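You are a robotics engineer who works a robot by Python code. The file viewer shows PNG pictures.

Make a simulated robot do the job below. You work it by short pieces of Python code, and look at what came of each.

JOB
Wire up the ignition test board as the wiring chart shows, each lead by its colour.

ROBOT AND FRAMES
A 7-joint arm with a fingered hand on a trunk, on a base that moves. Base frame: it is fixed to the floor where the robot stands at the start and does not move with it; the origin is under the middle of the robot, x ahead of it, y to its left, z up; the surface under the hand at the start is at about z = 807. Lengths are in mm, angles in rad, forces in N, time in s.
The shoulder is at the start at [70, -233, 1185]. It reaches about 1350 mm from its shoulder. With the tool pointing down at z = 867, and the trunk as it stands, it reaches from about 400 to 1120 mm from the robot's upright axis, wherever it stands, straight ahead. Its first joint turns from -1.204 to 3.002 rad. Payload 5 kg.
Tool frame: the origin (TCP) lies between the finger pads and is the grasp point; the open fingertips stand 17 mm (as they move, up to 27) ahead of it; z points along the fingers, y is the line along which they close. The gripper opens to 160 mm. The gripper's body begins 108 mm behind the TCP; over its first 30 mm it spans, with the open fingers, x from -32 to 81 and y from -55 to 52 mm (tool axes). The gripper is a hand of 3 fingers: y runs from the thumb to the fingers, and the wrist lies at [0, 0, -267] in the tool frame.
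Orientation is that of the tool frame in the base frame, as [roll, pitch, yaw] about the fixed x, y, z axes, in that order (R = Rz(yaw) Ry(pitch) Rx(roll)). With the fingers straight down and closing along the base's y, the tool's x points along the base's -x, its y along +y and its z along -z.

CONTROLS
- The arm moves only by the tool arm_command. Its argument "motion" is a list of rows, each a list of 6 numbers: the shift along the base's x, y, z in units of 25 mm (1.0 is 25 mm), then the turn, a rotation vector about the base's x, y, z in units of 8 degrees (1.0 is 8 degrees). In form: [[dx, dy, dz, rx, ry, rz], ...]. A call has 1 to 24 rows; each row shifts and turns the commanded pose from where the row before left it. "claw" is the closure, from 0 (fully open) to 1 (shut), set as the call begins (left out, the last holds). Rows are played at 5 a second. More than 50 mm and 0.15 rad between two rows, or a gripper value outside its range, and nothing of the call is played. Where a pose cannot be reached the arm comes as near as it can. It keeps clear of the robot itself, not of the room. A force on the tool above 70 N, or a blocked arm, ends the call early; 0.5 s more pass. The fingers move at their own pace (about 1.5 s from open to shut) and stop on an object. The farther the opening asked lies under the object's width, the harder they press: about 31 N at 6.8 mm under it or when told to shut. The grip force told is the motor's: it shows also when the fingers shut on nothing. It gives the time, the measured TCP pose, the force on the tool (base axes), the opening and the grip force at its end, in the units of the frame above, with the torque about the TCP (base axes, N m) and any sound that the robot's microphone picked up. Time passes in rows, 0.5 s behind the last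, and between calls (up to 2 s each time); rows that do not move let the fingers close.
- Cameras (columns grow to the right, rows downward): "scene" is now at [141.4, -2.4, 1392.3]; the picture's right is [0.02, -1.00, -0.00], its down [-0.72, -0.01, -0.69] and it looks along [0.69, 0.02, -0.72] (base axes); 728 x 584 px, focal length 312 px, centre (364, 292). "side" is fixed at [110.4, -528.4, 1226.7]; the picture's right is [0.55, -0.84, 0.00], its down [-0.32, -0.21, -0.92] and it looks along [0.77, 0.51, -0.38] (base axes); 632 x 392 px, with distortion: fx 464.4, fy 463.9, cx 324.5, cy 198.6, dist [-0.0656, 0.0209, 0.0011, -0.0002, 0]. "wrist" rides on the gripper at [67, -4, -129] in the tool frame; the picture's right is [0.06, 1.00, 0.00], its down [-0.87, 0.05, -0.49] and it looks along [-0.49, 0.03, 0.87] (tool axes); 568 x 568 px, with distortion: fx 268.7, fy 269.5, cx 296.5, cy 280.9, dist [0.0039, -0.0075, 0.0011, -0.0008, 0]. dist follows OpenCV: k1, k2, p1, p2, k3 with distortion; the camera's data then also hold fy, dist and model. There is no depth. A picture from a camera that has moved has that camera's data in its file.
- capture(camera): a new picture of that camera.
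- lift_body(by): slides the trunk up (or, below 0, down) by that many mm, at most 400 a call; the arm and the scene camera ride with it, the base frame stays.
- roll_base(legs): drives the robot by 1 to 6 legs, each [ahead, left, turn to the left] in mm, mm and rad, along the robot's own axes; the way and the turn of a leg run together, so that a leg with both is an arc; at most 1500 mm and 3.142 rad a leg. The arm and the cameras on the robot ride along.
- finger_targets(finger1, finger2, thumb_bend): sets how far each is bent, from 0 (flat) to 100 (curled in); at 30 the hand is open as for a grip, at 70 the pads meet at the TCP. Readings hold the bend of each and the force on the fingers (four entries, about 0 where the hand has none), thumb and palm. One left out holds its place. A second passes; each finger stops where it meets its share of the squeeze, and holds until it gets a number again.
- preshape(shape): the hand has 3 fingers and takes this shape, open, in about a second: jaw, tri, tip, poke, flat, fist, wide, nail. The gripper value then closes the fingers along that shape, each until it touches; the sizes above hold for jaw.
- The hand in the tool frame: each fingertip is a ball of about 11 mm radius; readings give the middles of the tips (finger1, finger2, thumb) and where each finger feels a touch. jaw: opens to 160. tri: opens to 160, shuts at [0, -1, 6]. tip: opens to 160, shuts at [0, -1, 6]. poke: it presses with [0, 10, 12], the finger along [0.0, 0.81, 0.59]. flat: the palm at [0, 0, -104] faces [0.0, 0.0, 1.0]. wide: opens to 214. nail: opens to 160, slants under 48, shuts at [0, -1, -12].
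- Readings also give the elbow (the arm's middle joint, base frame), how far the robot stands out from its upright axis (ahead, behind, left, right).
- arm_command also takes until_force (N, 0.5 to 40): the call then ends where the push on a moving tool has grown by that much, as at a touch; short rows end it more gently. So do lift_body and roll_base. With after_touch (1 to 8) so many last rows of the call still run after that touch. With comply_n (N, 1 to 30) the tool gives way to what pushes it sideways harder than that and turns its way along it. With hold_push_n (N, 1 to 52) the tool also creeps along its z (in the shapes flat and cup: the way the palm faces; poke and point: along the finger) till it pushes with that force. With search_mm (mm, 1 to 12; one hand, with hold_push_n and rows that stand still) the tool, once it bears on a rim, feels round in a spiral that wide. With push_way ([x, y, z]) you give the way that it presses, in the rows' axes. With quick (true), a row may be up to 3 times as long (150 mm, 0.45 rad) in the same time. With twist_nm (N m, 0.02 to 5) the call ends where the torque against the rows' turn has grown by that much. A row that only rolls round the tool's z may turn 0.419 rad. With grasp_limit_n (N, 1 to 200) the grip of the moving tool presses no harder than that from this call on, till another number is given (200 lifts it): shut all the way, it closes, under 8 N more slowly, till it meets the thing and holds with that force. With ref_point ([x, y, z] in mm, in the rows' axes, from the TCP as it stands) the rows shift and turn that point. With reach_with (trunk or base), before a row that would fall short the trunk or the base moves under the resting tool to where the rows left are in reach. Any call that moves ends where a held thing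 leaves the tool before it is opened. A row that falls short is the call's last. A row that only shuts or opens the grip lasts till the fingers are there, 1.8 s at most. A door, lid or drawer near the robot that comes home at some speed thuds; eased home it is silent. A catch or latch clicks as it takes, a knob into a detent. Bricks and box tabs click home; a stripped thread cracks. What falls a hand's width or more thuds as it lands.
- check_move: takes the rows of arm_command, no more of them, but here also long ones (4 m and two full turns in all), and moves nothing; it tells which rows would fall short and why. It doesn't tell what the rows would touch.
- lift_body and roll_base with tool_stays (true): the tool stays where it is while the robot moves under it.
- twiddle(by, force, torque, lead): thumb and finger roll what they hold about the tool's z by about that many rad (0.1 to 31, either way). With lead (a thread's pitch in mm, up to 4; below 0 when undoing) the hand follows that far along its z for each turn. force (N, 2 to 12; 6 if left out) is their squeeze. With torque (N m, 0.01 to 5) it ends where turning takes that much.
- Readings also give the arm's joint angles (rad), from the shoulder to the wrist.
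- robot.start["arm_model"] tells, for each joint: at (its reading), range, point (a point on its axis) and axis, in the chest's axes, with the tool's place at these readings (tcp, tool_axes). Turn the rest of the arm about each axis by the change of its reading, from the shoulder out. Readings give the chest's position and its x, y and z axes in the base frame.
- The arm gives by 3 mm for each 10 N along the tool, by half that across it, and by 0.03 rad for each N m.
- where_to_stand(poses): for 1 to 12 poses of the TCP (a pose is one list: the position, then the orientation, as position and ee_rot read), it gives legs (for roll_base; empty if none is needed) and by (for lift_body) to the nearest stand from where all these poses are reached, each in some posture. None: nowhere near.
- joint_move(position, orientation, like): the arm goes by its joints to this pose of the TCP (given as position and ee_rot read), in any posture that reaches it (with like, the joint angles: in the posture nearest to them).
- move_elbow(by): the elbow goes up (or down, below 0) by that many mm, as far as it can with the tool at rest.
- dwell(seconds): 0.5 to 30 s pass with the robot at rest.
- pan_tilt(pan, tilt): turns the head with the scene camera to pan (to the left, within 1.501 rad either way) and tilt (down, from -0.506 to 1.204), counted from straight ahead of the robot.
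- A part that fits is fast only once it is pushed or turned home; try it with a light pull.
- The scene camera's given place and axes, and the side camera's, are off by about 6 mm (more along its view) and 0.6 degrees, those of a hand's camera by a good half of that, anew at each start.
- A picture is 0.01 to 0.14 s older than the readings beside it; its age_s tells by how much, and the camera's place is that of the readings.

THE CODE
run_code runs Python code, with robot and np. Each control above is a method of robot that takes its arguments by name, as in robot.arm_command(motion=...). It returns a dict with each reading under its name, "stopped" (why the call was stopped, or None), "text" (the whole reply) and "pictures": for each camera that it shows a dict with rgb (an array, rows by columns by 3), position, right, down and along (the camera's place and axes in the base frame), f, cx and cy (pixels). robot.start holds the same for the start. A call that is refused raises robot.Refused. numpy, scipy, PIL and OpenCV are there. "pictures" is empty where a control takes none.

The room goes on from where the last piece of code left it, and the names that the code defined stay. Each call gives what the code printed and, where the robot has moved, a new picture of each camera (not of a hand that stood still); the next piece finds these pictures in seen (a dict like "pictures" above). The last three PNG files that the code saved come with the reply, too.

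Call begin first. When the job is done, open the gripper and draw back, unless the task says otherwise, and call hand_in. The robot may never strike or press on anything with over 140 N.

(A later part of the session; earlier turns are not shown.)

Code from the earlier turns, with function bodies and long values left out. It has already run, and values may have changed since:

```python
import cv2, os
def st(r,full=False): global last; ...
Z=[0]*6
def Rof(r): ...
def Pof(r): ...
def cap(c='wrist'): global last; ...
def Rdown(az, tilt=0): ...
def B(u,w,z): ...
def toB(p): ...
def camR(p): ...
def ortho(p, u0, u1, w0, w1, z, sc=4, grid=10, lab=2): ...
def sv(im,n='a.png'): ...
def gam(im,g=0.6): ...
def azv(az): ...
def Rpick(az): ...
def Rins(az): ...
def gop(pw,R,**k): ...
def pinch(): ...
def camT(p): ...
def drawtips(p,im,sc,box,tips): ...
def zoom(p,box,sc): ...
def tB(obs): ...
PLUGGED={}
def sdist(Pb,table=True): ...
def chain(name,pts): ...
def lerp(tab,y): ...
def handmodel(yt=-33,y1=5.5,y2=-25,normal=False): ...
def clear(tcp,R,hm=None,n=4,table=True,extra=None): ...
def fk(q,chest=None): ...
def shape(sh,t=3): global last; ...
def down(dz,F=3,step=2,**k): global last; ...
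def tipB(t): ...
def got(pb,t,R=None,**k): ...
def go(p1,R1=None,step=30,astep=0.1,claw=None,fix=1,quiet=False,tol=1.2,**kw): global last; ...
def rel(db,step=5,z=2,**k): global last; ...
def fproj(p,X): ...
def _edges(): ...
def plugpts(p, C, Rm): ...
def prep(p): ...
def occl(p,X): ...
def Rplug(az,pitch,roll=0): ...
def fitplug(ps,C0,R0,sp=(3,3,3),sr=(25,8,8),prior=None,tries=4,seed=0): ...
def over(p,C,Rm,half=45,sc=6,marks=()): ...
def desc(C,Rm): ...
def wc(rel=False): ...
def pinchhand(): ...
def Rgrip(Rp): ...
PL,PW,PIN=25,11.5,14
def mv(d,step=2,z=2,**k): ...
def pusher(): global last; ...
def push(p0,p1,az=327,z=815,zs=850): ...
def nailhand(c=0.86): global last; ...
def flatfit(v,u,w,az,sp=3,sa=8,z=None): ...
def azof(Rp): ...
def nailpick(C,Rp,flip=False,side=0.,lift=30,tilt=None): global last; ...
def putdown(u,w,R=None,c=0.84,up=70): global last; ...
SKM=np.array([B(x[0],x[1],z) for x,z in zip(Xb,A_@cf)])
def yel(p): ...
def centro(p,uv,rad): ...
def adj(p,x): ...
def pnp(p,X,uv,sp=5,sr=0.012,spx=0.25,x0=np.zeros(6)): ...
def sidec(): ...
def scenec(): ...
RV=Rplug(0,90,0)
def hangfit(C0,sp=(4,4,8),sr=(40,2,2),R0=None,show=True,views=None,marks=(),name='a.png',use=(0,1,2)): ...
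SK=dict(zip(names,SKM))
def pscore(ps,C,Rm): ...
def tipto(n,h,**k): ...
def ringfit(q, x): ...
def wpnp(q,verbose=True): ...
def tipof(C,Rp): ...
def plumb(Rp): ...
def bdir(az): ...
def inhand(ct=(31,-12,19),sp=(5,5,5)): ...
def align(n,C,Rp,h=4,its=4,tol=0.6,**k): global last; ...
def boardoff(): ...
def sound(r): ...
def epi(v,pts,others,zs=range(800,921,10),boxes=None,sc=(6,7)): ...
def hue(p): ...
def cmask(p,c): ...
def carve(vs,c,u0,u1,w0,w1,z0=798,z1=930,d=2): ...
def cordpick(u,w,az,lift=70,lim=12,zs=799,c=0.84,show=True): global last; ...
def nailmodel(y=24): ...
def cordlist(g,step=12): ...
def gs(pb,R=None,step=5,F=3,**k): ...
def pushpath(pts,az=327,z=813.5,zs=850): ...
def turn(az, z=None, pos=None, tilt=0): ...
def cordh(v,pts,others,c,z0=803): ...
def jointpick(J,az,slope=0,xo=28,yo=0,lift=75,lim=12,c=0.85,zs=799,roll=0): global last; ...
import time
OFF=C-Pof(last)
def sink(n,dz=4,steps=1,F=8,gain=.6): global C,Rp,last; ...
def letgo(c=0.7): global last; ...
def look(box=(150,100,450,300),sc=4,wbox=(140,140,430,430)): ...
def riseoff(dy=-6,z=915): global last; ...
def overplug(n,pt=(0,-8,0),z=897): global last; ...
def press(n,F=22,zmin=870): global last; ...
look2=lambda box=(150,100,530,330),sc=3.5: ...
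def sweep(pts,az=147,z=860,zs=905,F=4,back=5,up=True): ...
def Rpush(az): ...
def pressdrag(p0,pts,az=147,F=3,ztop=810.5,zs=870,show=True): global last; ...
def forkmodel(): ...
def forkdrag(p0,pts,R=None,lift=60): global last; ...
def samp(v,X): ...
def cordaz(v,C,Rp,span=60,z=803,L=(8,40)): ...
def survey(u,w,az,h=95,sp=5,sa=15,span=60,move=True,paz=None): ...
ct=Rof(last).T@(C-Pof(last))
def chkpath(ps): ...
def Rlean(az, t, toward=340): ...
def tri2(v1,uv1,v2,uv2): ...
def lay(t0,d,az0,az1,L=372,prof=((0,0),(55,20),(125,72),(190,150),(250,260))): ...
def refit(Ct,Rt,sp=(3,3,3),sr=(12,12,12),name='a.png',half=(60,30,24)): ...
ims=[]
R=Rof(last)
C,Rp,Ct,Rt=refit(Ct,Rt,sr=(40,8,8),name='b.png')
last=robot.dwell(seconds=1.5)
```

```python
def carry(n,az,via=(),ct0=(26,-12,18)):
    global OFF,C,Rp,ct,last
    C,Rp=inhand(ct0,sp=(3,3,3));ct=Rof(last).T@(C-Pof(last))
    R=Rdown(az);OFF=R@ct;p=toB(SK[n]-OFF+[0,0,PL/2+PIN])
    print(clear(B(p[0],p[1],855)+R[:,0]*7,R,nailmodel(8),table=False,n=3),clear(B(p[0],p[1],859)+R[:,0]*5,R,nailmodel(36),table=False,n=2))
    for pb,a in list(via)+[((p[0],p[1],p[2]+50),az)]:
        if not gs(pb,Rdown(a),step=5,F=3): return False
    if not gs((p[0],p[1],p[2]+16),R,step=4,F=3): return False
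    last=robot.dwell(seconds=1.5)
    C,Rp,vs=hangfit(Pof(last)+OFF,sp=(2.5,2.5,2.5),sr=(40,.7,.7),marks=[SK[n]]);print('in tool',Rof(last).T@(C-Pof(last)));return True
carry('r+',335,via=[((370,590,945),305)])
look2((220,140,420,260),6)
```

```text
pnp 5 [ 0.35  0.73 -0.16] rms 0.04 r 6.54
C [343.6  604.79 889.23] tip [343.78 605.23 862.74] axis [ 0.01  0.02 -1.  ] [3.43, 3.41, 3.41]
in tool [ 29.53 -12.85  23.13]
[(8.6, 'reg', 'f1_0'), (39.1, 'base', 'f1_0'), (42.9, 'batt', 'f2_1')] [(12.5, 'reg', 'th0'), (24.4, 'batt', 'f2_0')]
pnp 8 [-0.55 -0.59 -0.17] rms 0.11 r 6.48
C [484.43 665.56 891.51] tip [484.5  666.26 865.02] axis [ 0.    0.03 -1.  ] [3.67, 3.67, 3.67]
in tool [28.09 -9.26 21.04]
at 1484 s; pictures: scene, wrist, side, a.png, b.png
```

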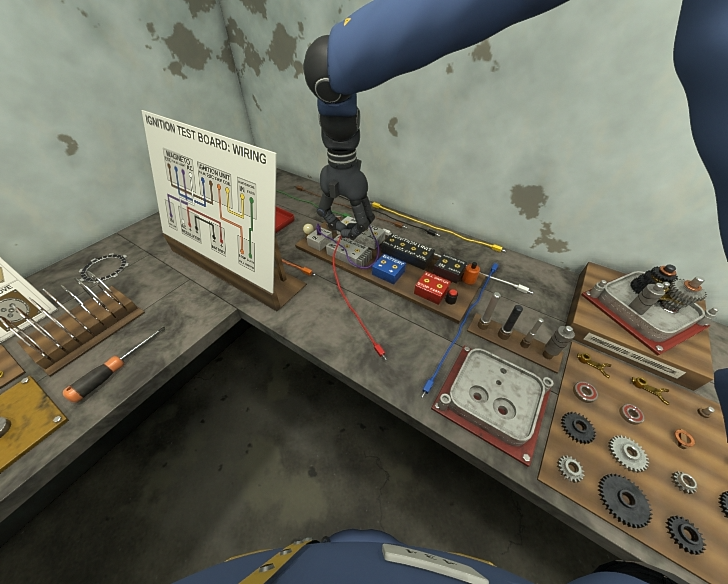

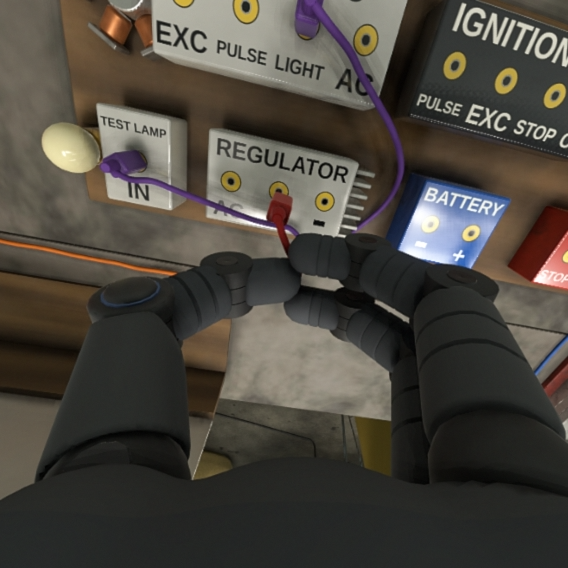

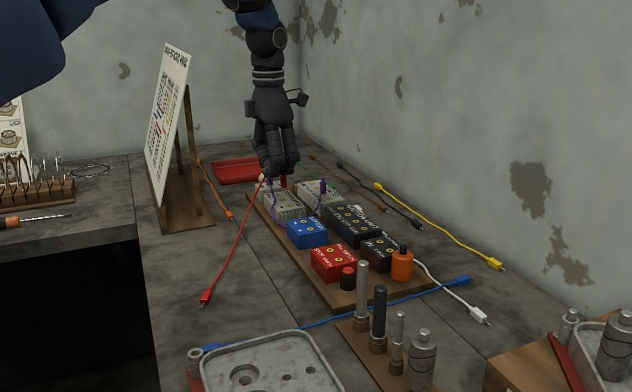

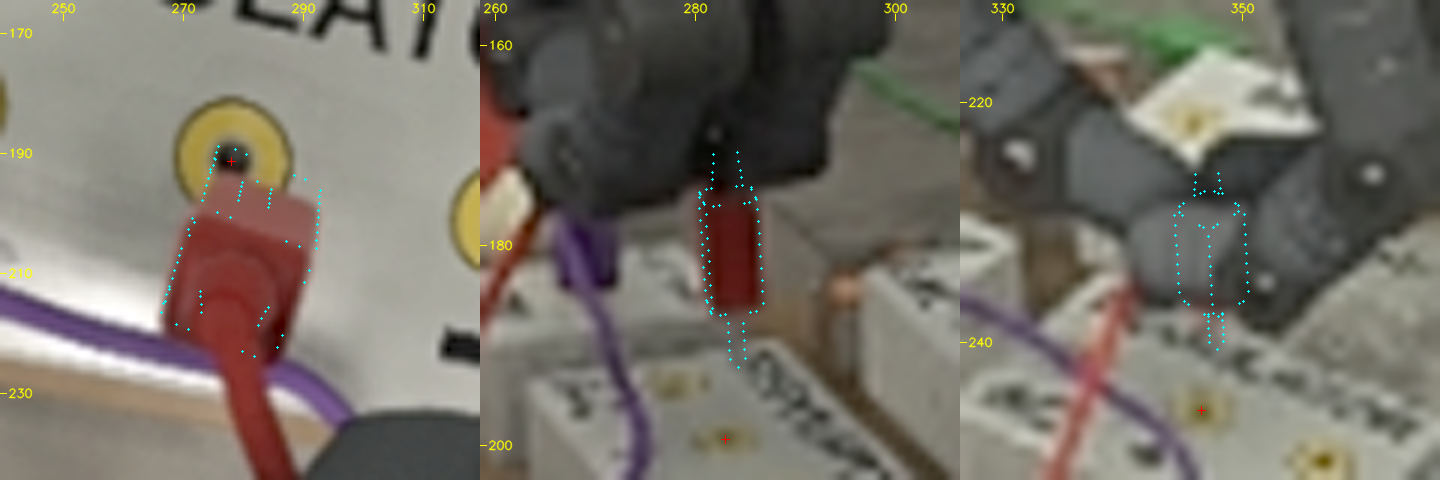

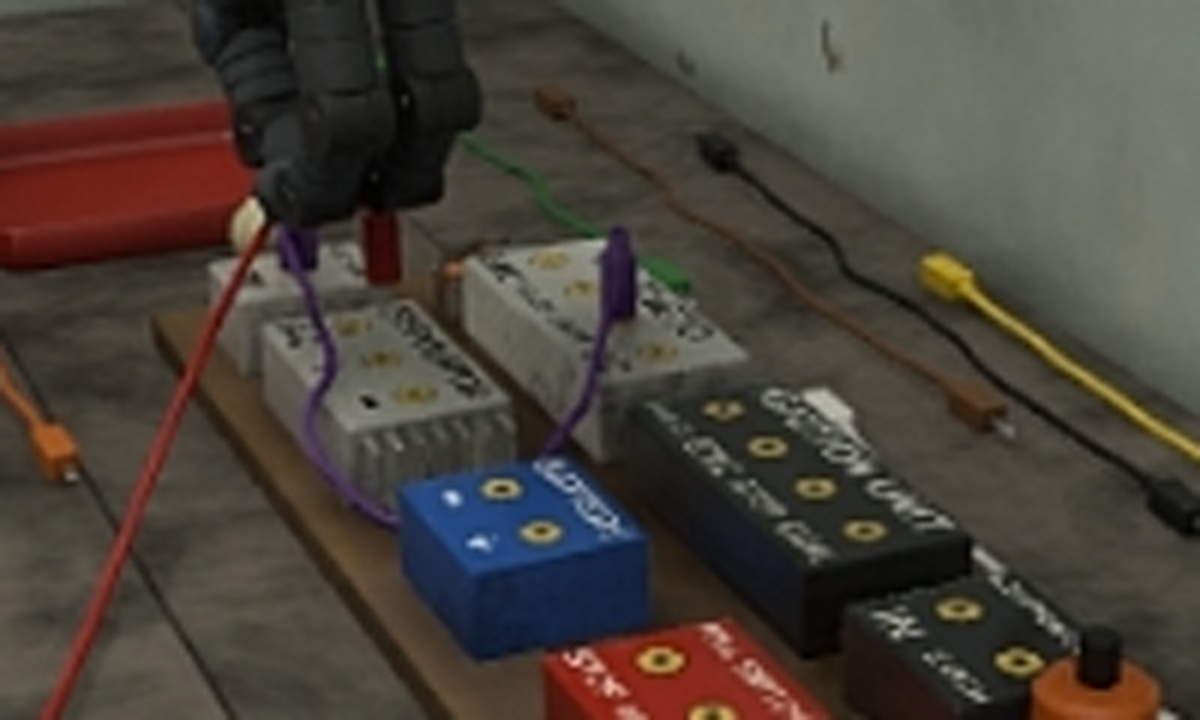

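```python
USE=(0,1)
def hangfit(C0,sp=(4,4,8),sr=(40,2,2),R0=None,show=True,views=None,marks=(),name='a.png',use=None):
    use=use or USE
    vs=views or [wpnp(wc(),False),sidec(),scenec()]
    C,Rp,scs=fitplug([vs[i] for i in use],C0,RV if R0 is None else R0,sp=sp,sr=sr,tries=3)
    tip=C+Rp[:,0]*(PL/2+PIN);print('C',toB(C),'axis',toB(Rp[:,0]),scs[0],'tool',np.round(Rof(last).T@(C-Pof(last)),1))
    if show: sv(np.hstack([over(vs[0],C,Rp,half=40,sc=6,marks=marks),over(vs[1],C,Rp,half=24,sc=10,marks=marks),over(vs[2],C,Rp,half=20,sc=12,marks=marks)]),name)
    return C,Rp,vs
C,Rp=align('r+',C,Rp,h=5)
sink('r+',4,3)
```

```text
C [489.37 663.6  879.04] axis [ 0.02  0.01 -1.  ] 4.96 tool [ 28.9 -11.6  20.5]
  err [ 1.28 -0.47  5.13]
C [488.07 662.71 877.81] axis [ 0.03  0.   -1.  ] 4.9 tool [ 28.9 -11.7  21.5]
  err [-0.02 -1.36  3.9 ]
C [488.32 663.81 879.76] axis [ 0.01  0.   -1.  ] 5.1 tool [ 28.3 -11.8  19.9]
  err [ 0.23 -0.26  5.85]
TCP [472.73 637.39 895.4 ] F [-0.8  -0.31  0.7 ] None
C [487.58 663.33 874.09] axis [-0.05 -0.01 -1.  ] 4.77 tool [ 27.7 -11.1  21.3]
   top err [ 0.62 -0.52] tip err [-1.83 -1.    0.21]
TCP [471.73 636.96 889.9 ] F [ 0.19  0.11 -0.2 ] None
C [487.73 664.62 872.39] axis [-0.   -0.02 -1.  ] 4.36 tool [ 29.6 -12.   17.6]
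   top err [-0.36  0.89] tip err [-0.37  0.14 -1.52]
TCP [472.01 637.38 886.7 ] F [0.1  0.53 0.4 ] None
C [487.86 665.01 872.62] axis [-0.01 -0.02 -1.  ] 3.96 tool [ 29.5 -11.8  14.2]
   top err [0.04 1.41] tip err [-0.54  0.37 -1.29]
at 1495 s; pictures: scene, wrist, side, a.png
```

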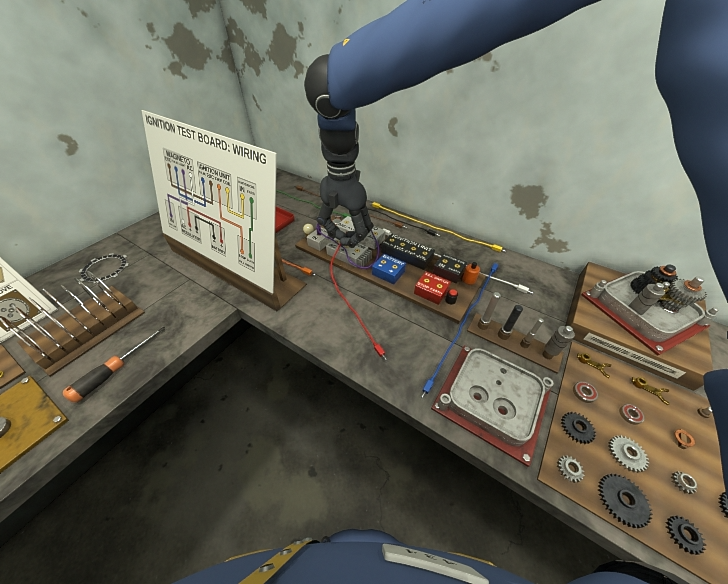

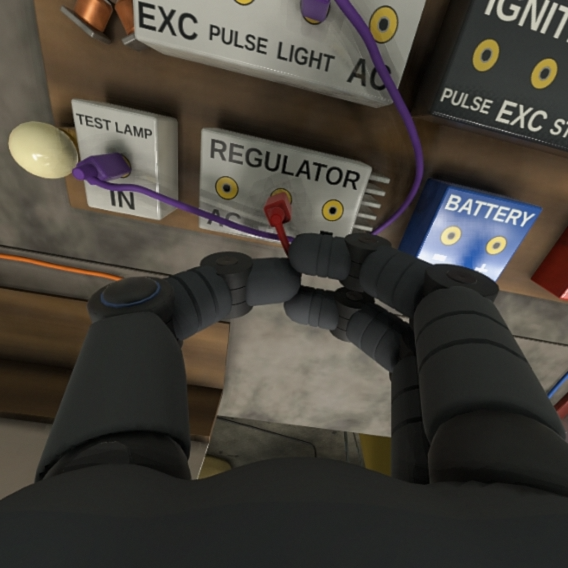

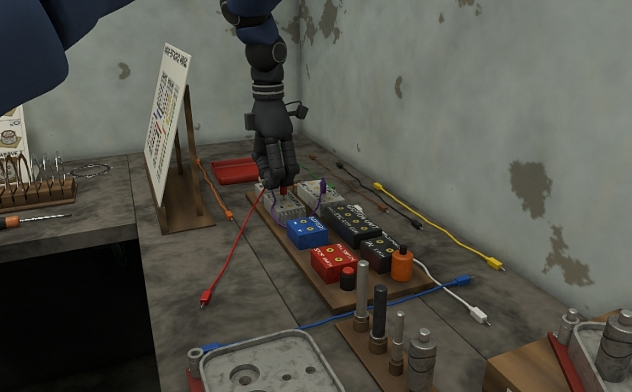

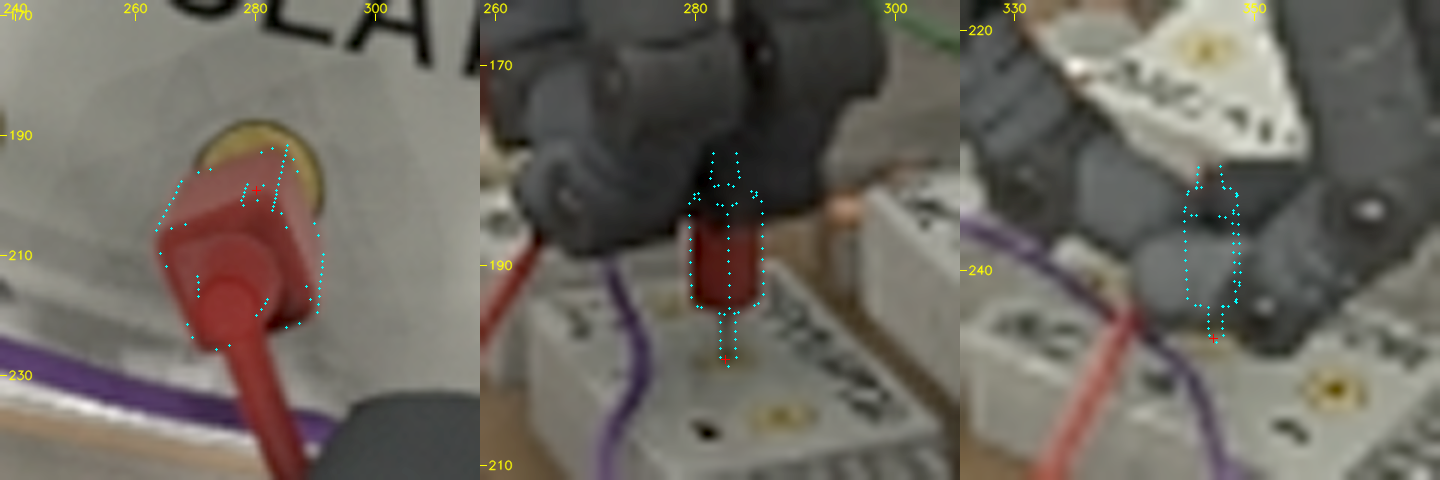

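```python
def pullin(n,zmin=853.5,Fstop=5.5,depth=7,maxit=22):
    global last,C,Rp
    for k in range(maxit):
        top=C-Rp[:,0]*22.5;e=SK[n]-top;e[2]=0;en=np.linalg.norm(e);z=Pof(last)[2]
        d=e*.65
        if np.linalg.norm(d)>2.5:d*=2.5/np.linalg.norm(d)
        dz=(3.5 if z>872 else 2.5) if en<3 else (1.5 if en<5 else .3)
        if z<876 and z>862 and en<3: d=d+Rof(last)[:,0]*.6
        d[2]=-dz
        last=robot.arm_command(motion=[[*map(float,d/2/25),0,0,0]]*2+[Z]*3,until_force=9);stp=last['stopped']
        f=np.array(last['mean force'] if last.get('mean force') is not None else last['force'])
        C0=C+d*[.5,.5,0]-[0,0,.3]
        vs=[wpnp(wc(),False),sidec(),scenec()]
        C,Rp,scs=fitplug([vs[i] for i in USE],C0,Rp,sp=(1.5,1.5,2),sr=(18,4,4),tries=3)
        top=C-Rp[:,0]*22.5;tip=C+Rp[:,0]*26.5;te=toB(tip-SK[n])
        print('z %.1f'%Pof(last)[2],'F',np.round(toB(f),1),'top',np.round(toB(top-SK[n])[:2],1),'tip',np.round(te,1),scs[0],stp or '')
        if stp or f[2]>Fstop or np.linalg.norm(f[:2])>5 or Pof(last)[2]<zmin or np.linalg.norm((top-SK[n])[:2])>9 or np.linalg.norm(te[:2])>3.5 or (-te[2]>depth and f[2]>3): break
    sv(np.hstack([over(vs[0],C,Rp,half=40,sc=6,marks=[SK[n]]),over(vs[1],C,Rp,half=24,sc=10,marks=[SK[n]]),over(vs[2],C,Rp,half=20,sc=12,marks=[SK[n]])]),'a.png')
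    return -te[2],f[2]
print(pullin('r+'))
```

```text
z 884.8 F [-0.1  0.   0.1] top [ 0.5 -0.1] tip [-0.3  0.2 -1.4] 3.5 
z 880.3 F [-0.5  0.   0.8] top [ 0.6 -0.5] tip [-0.4  0.3 -0.9] 3.48 
z 876.5 F [-0.1  0.4 -0.1] top [-1.6 -2. ] tip [ 0.5  0.3 -2.6] 3.06 
z 872.6 F [-0.2  0.2  0.6] top [-1.2 -2.5] tip [-0.1  0.4 -1.2] 2.83 
z 868.9 F [0.2 0.  1.2] top [-1.  -4.3] tip [ 0.2  0.3 -2.8] 2.47 
z 866.4 F [-0.3 -0.1  2.2] top [-0.3 -3.5] tip [-0.2  0.4 -3.1] 2.54 
z 865.7 F [-0.4 -0.4  2.6] top [-0.6 -1.8] tip [ 0.4  1.3 -3.8] 2.65 
z 863.6 F [-0.1  0.   2.3] top [0. 0.] tip [-0.4  5.8 -5.3] 2.47 
(np.float64(5.280653899885124), np.float64(2.3))
at 1506 s; pictures: scene, wrist, side, a.png
```

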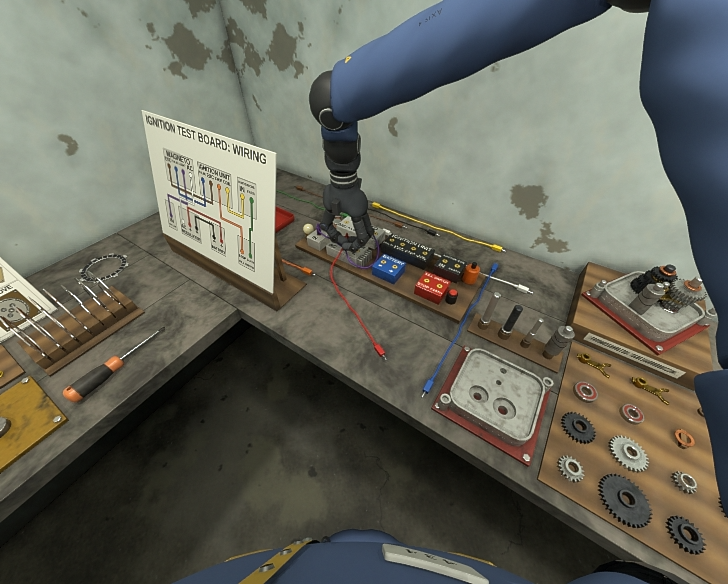

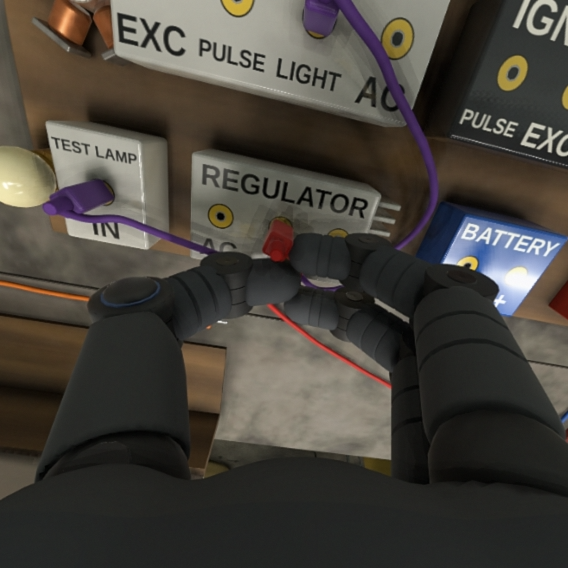

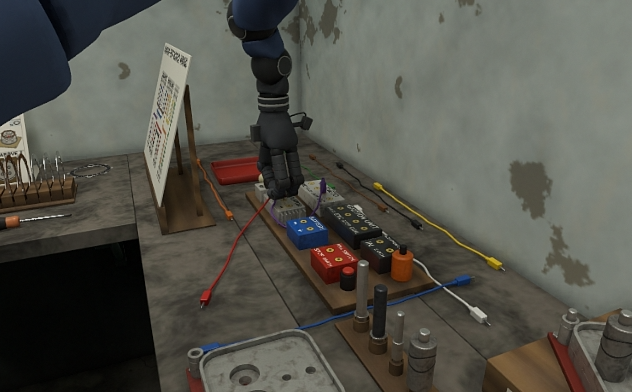

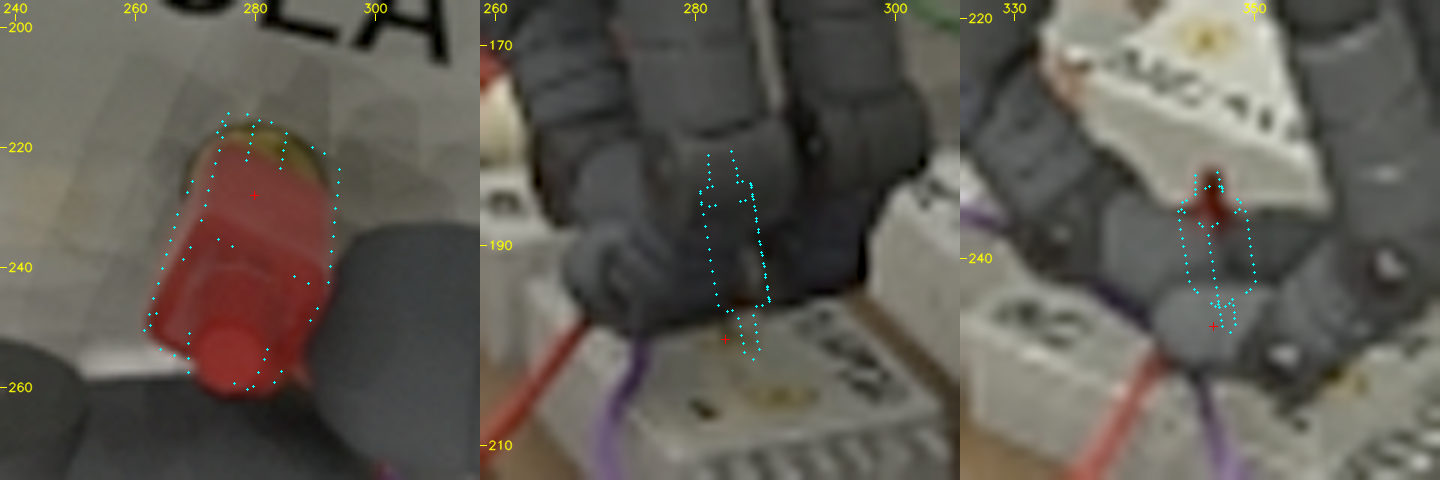

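```python
def handocc(v,C):
    t=np.array(last['fingertips']);y=max(7.,(t[0][1]-t[2][1])/2);nm,A=nailmodel(y)
    k=np.array([n[:2] in('th','f1','f2') for n in nm]);A=A[k][::2]
    X=Pof(last)+A[:,:3]@Rof(last).T;d=C-v['position'];L=np.linalg.norm(d);d/=L
    s=(X-v['position'])@d;r=np.linalg.norm(np.cross(X-v['position'],d),axis=1);k=(r<A[:,3]+32)&(s<L+5)
    if k.any(): v['occ']=np.c_[X[k],A[k,3]+1]
    return v
def views(C): return [wpnp(wc(),False),handocc(sidec(),C),handocc(scenec(),C)]
def sockprior(n,k=.25):
    def f(C,Rm):
        a=Rm[:,:,0];t=(SK[n][2]-1-C[:,2])/a[:,2];q=C+a*t[:,None]-SK[n];return k*(q[:,0]**2+q[:,1]**2)
    return f
def show3(vs,C,Rp,marks=(),name='a.png'): sv(np.hstack([over(vs[0],C,Rp,half=40,sc=6,marks=marks),over(vs[1],C,Rp,half=24,sc=10,marks=marks),over(vs[2],C,Rp,half=20,sc=12,marks=marks)]),name)
def sockfit(n,C0,R0,vs=None,sp=(1.5,1.5,2),sr=(18,4,4)):
    vs=vs or views(C0)
    C,Rp,scs=fitplug([vs[0],vs[0],vs[1],vs[2]],C0,R0,sp=sp,sr=sr,tries=3,prior=sockprior(n));return C,Rp,vs,scs
t0=time.time();C,Rp,vs,scs=sockfit('r+',SK['r+']+[0,0,22],plumb(Rp));print(time.time()-t0,toB(C),toB(Rp[:,0]),scs);show3(vs,C,Rp,[SK['r+']])
```

```text
13.71421194076538 [487.9  664.81 867.44] [ 0.01 -0.03 -1.  ] [2.96, 2.96, 2.96]
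at 1506 s; pictures: a.png
```

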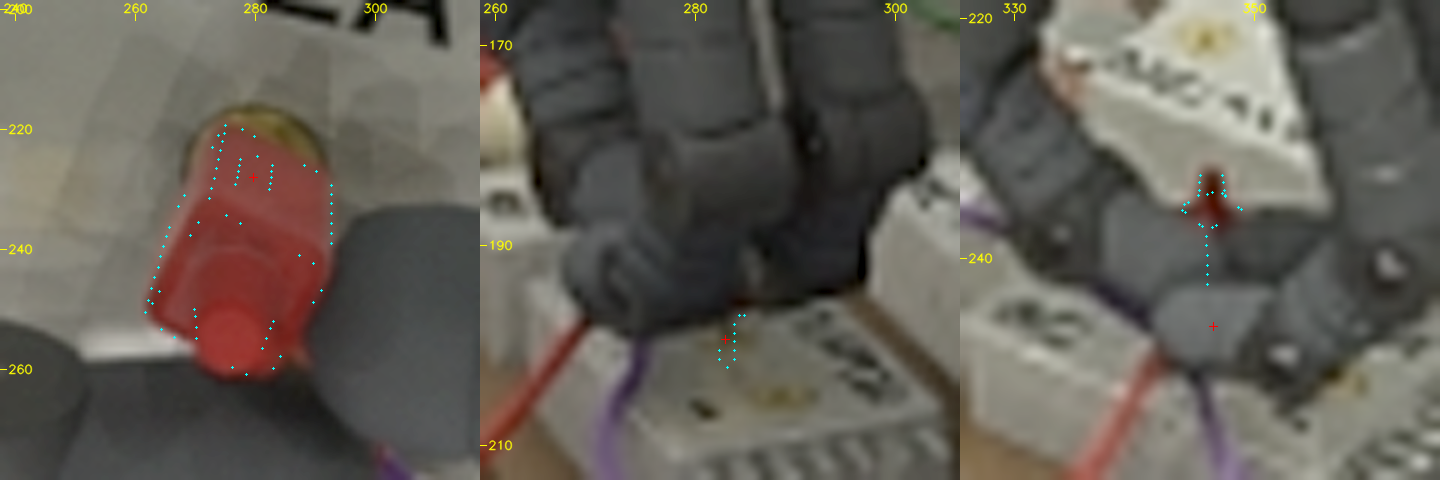

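```python
def sockfit(n,C0,R0,vs=None,sp=(1.5,1.5,2),sr=(18,4,4)):
    vs=vs or views(C0)
    C,Rp,scs=fitplug(vs,C0,R0,sp=sp,sr=sr,tries=2,prior=sockprior(n,.2));return C,Rp,vs,scs
def hangfit(C0,sp=(4,4,8),sr=(40,2,2),R0=None,show=True,views_=None,marks=(),name='a.png',use=(0,1,2)):
    vs=views_ or views(C0)
    C,Rp,scs=fitplug([vs[i] for i in use],C0,RV if R0 is None else R0,sp=sp,sr=sr,tries=2)
    print('C',toB(C),'axis',toB(Rp[:,0]),scs,'tool',np.round(Rof(last).T@(C-Pof(last)),1))
    if show: show3(vs,C,Rp,marks,name)
    return C,Rp,vs
def pullin(n,zmin=854,Fstop=5.2,maxit=22):
    global last,C,Rp
    for k in range(maxit):
        top=C-Rp[:,0]*22.5;e=SK[n]-top;e[2]=0;en=np.linalg.norm(e);z=Pof(last)[2]
        d=e*.65
        if np.linalg.norm(d)>2.5:d*=2.5/np.linalg.norm(d)
        dz=(3.5 if z>872 else 2.5) if en<3 else (1.5 if en<5 else .3)
        if z<880 and z>862 and en<3.5: d=d+Rof(last)[:,0]*.9
        d[2]=-dz
        last=robot.arm_command(motion=[[*map(float,d/2/25),0,0,0]]*2+[Z]*3,until_force=9);stp=last['stopped']
        f=np.array(last['mean force'] if last.get('mean force') is not None else last['force'])
        C,Rp,vs,scs=sockfit(n,C+d*[.3,.3,0]-[0,0,.3],Rp)
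        top=C-Rp[:,0]*22.5;tip=C+Rp[:,0]*26.5;te=toB(tip-SK[n])
        print('z %.1f'%Pof(last)[2],'F',np.round(toB(f),1),'top',np.round(toB(top-SK[n])[:2],1),'tip',np.round(te,1),scs[0],stp or '')
        if stp or f[2]>Fstop or np.linalg.norm(f[:2])>5 or Pof(last)[2]<zmin or np.linalg.norm((top-SK[n])[:2])>9 or np.linalg.norm(te[:2])>3.5: break
    show3(vs,C,Rp,[SK[n]])
    return -te[2],f[2]
t0=time.time();print(pullin('r+'),time.time()-t0)
```

```text
z 863.0 F [-0.1 -0.4  3.4] top [-0.6  1.3] tip [ 0.3 -0.3 -7.5] 2.99 
z 859.7 F [-0.5 -0.1  4.4] top [0. 0.] tip [-0.2  0.  -8.6] 2.86 
z 858.6 F [-0.8 -0.3  6.4] top [-0.3 -2. ] tip [-0.   0.3 -9. ] 2.78 
(np.float64(9.030621632509678), np.float64(6.39)) 38.68646860122681
at 1509 s; pictures: scene, wrist, side, a.png
```

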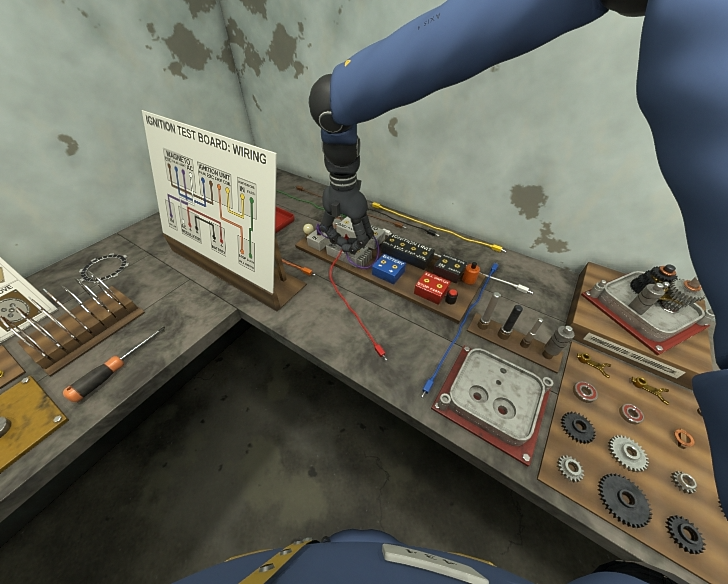

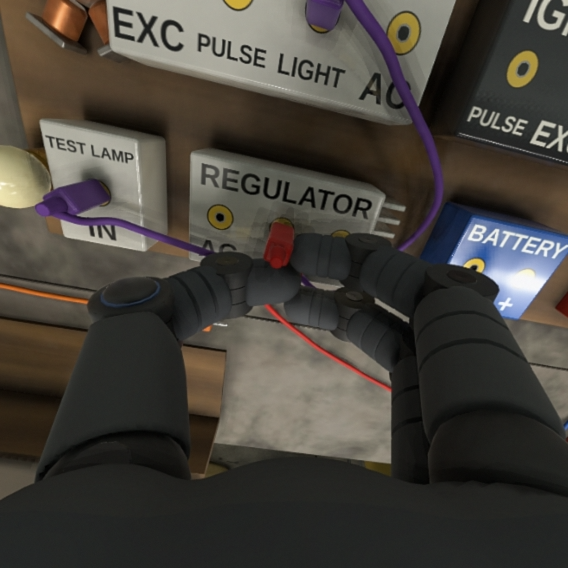

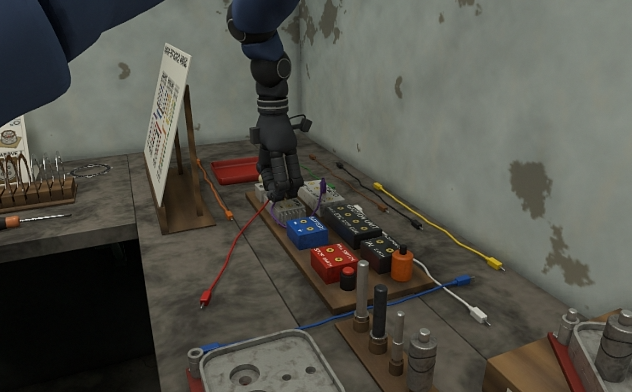

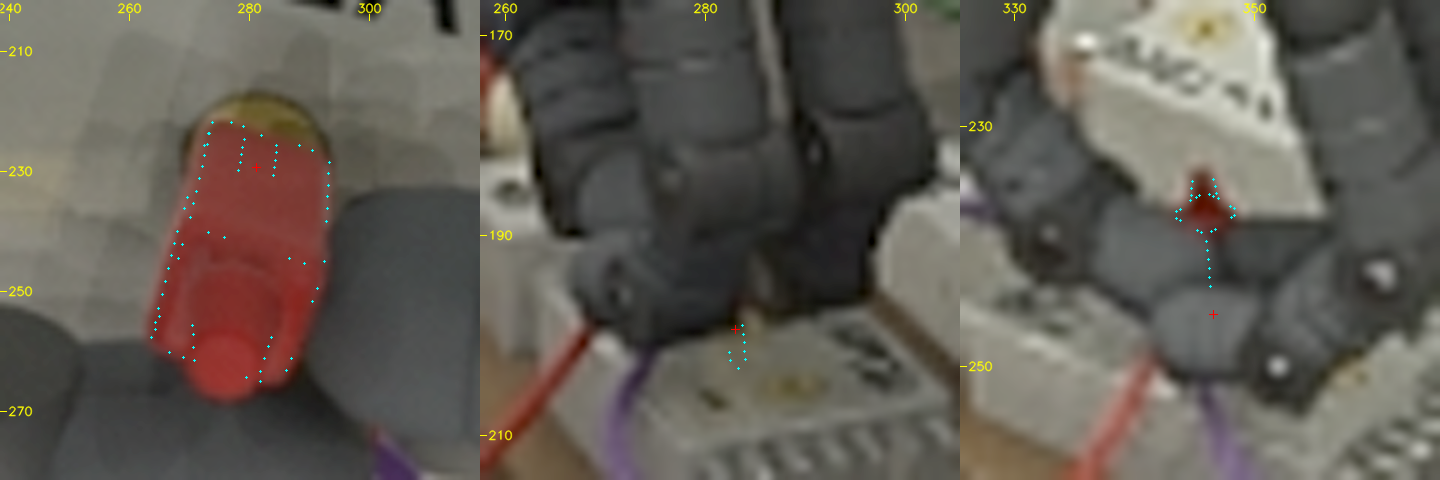

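```python
letgo();look((220,140,340,230),7,(170,160,420,400))
```

```text
t 1510.2 pos [800.4, 47.3, 860.5] rot [3.136, -0.004, -0.434] F [0.0, 0.0, 0.6] T [0.02, -0.04, -0.02] w 0.0 gf 9.2 stop None
t 1512.2 pos [800.4, 47.3, 860.2] rot [3.136, -0.004, -0.434] F [0.5, 0.4, -0.1] T [0.01, -0.01, -0.04] w 48.4 gf 0.1 stop None
[[14.8, 35.2, -11.9], [-15.4, 33.5, -10.5], [-0.3, -35.8, -13.9]] [0.0, 0.1, 0.0, 0.0, 0.0, 0.0]
at 1512 s; pictures: scene, wrist, side, b.png, a.png
```

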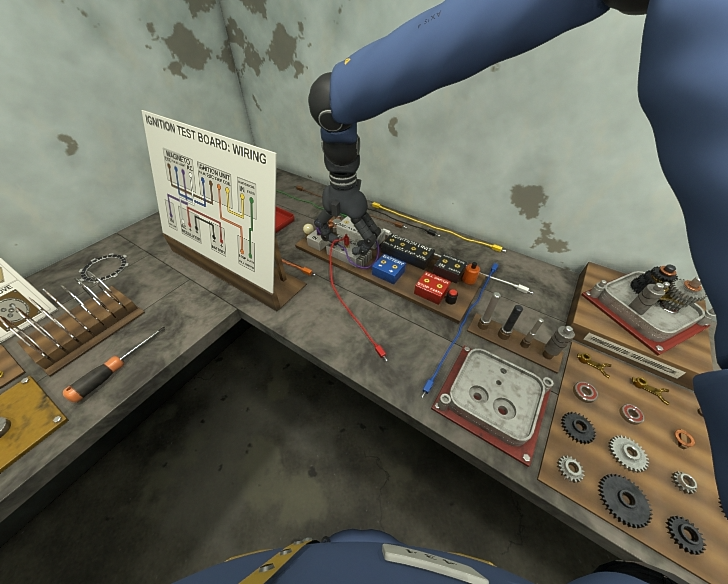

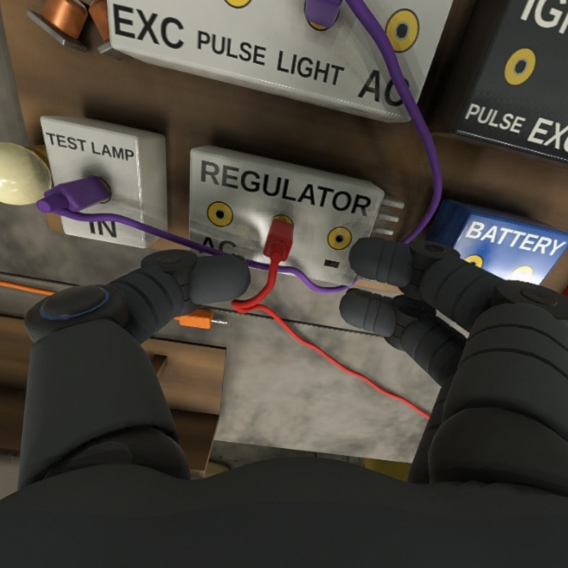

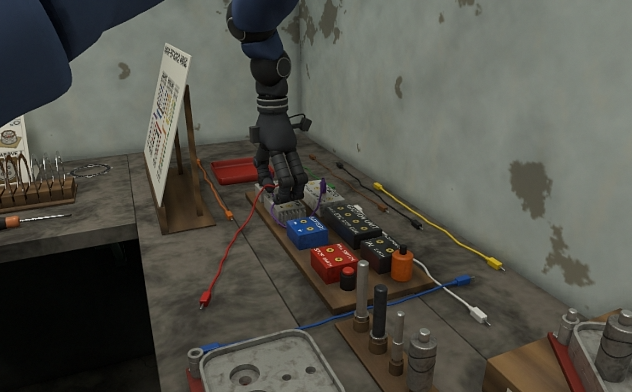

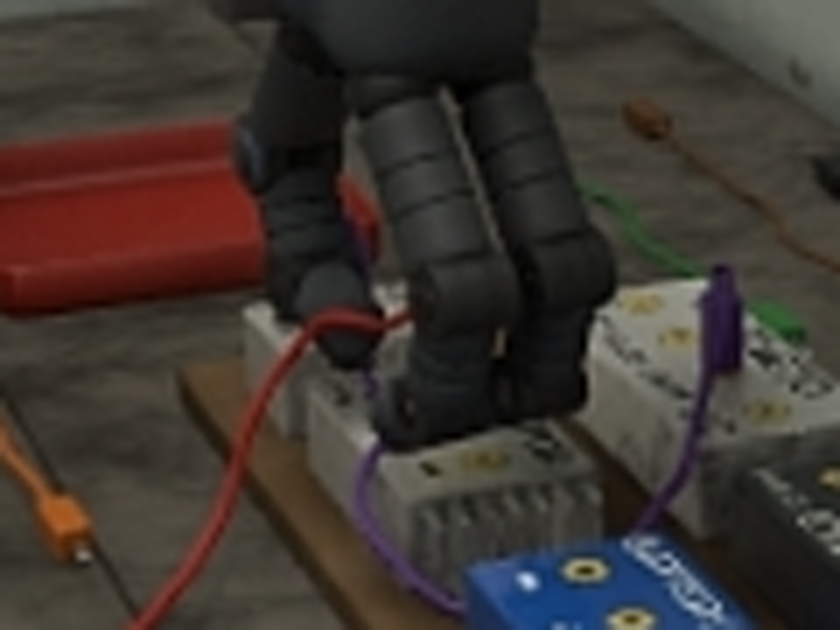

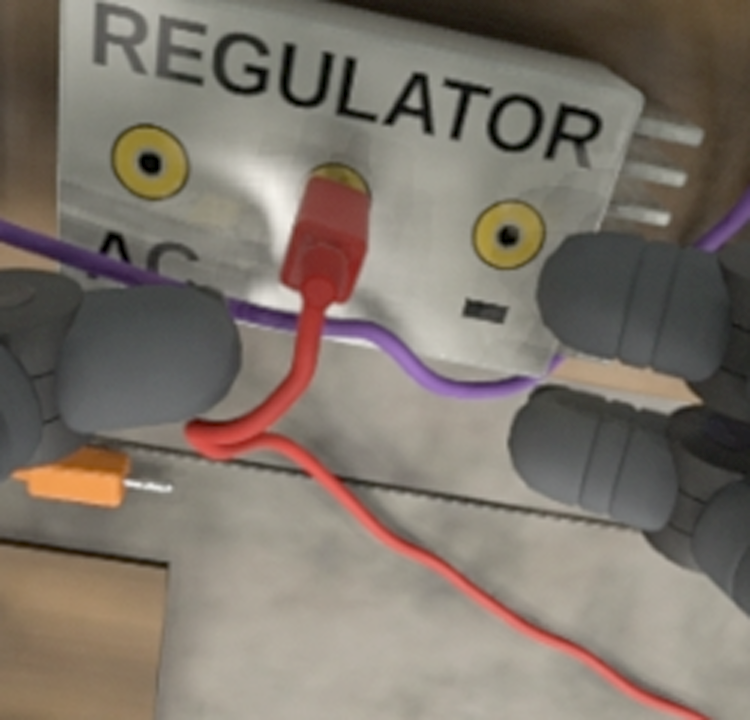

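```python
CUR=[None]
SKN=[min(SK,key=lambda n:np.linalg.norm(SK[n]-x)) for x in SKM]
def wpnp(q,verbose=True):
    X=[];U=[];rs=[]
    for x,n in zip(SKM,SKN):
        if n in PLUGGED or n==CUR[0]: continue
        uv=fproj(q,x)
        if (x-q['position'])@q['along']<20 or not(8<uv[0]<560 and 8<uv[1]<470): continue
        o=ringfit(q,x)
        if o is not None: X.append(x);U.append(fproj(q,o[0]));rs.append(o[1])
    if len(X)<1: print('no rings');return q
    X=np.array(X);U=np.array(U)
    for it in range(3):
        x,e=pnp(q,X,U,sp=1.5,sr=0.003,spx=.25);en=np.linalg.norm(np.reshape(e,(-1,2)),axis=1)
        if len(X)>3 and en.max()>.35: k=en<en.max();X=X[k];U=U[k]
        else: break
    if verbose: print('pnp',len(X),toB(camR(q)@x[:3]),'rms %.2f'%np.sqrt((e**2).mean()),'r %.2f'%np.mean(rs))
    return adj(q,x)
def seat(n,col,dy=-8,pt=(0,-8,0),rise=True):
    global last,C,Rp
    CUR[0]=n
    if rise:
        riseoff(dy)
        if last['stopped']: return
    C,Rp,vs,scs=sockfit(n,C,Rp,sr=(30,4,4));top=C-Rp[:,0]*22.5;print('before',toB(C),toB(Rp[:,0]),scs)
    if np.linalg.norm((top-SK[n])[:2])>5 or C[2]>871: show3(vs,C,Rp,[SK[n]]);print('CHECK');return
    q=wc(True);off=q['position']-vs[0]['position'];off[2]=0;print('off',off)
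    if np.linalg.norm(off)>2.5: off*=2.5/np.linalg.norm(off)
    last=robot.arm_command(motion=[Z]*6,claw=1.0,grasp_limit_n=20)
    R=Rof(last);R=Rdown(np.degrees(np.arctan2(R[1,0],R[0,0])))
    p=SK[n]-R@np.array(pt,float)+off;p[2]=Pof(last)[2];go(p,R,step=8,quiet=True,fix=0,until_force=3)
    p[2]=895;go(p,R,step=4,quiet=True,tol=.7,fix=2,until_force=3);print('err',toB(Pof(last)-p))
    press(n,F=20)
    rel((0,0,35),step=5);last=robot.arm_command(motion=[Z]*5,claw=.7,grasp_limit_n=200)
    C,Rp,vs,scs=sockfit(n,SK[n]+[0,0,13],plumb(Rp),sp=(1,1,4),sr=(40,2,2));print('after',toB(C),toB(Rp[:,0]),scs);show3(vs,C,Rp,[SK[n]])
    if C[2]<861.7: PLUGGED[n]=col
    print(PLUGGED)
seat('r+','red')
```

```text
t 1516.0 pos [803.8, 54.6, 913.7] rot [3.136, -0.004, -0.434] F [0.0, 0.7, 0.6] T [0.0, 0.0, -0.01] w 48.4 gf 0.2 stop None
before [488.09 663.82 865.53] [ 0.01  0.02 -1.  ] [4.79, 4.79]
off [1.02 2.03 0.  ]
err [ 0.31  0.5  -0.2 ]
  z 887.4 [ 0.06 -0.28 -1.2 ]  
  z 884.4 [-0.08 -0.31  0.  ]  
  z 883.2 [-0.47 -0.17  1.8 ]  
  z 882.9 [ 0.5  -0.33  5.7 ]  
  z 882.7 [0.27 0.78 8.8 ]  
  z 879.0 [-0.59  0.38  8.1 ]  
  z 876.7 [0.66 0.29 9.5 ]  
  z 875.9 [ 0.68  0.87 14.5 ]  
  z 875.4 [ 1.29  1.07 19.1 ]  
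  z 875.8 [ 0.47 -0.19 21.7 ]  
after [488.18 664.2  860.58] [ 0.01  0.   -1.  ] [5.22, 5.22]
{'mL': 'purple', 'lIN': 'purple', 'r+': 'red'}
at 1540 s; pictures: scene, wrist, side, a.png
```

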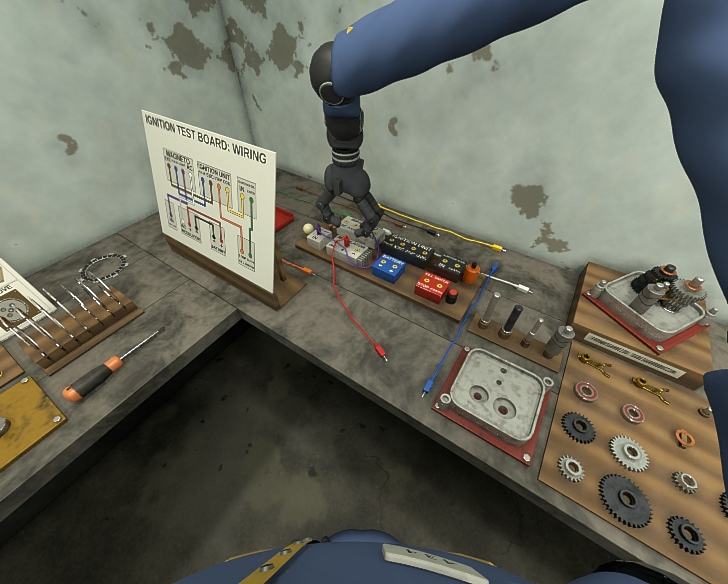

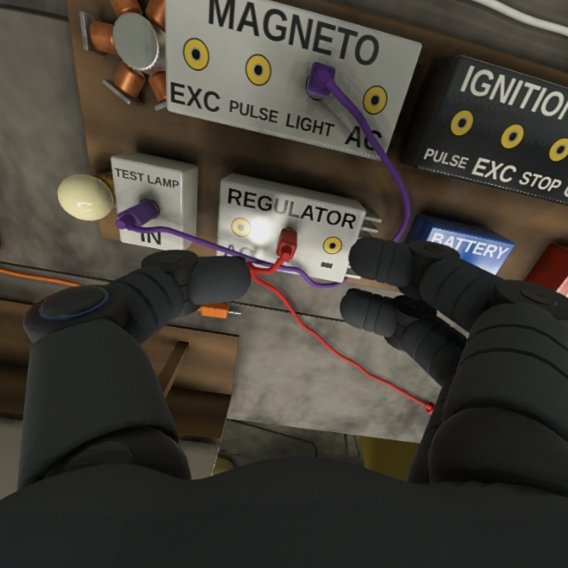

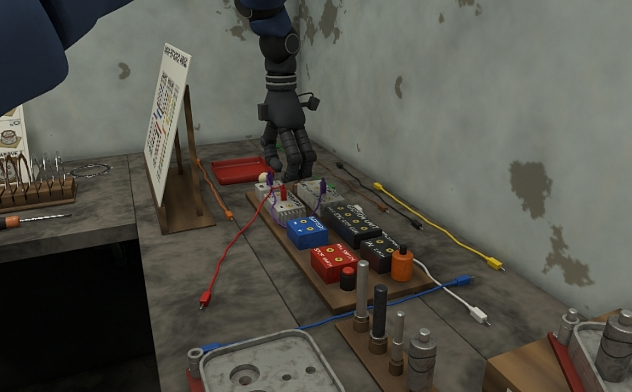

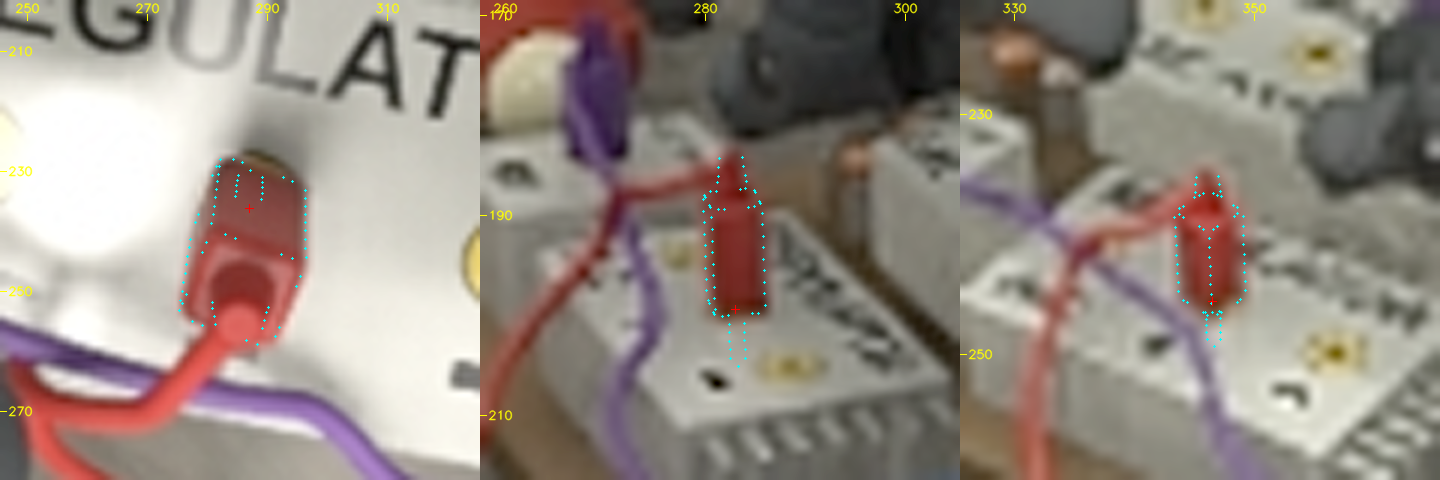

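```python
rel((0,-20,40),step=15);last=robot.arm_command(motion=[Z]*3,claw=.86)
def findplug(col,u0,u1,w0,w1,v=None):
    v=v or scenec();im=ortho(v,u0,u1,w0,w1,806,2.4);sv(im,'b.png')
turn(260,pos=(350,530,940))
findplug('red',120,520,370,690)
J,a=survey(235,450,200,sp=10,sa=20)
```

```text
C [247.89 449.61 805.47] az 211.9 pitch 0.2 roll -1.3 tip [223.89 438.36 805.35] [5.78, 5.76, 5.76]
J [268.27 459.16 805.56] cord az 215.3 score 87
at 1549 s; pictures: scene, wrist, side, b.png, a.png
```

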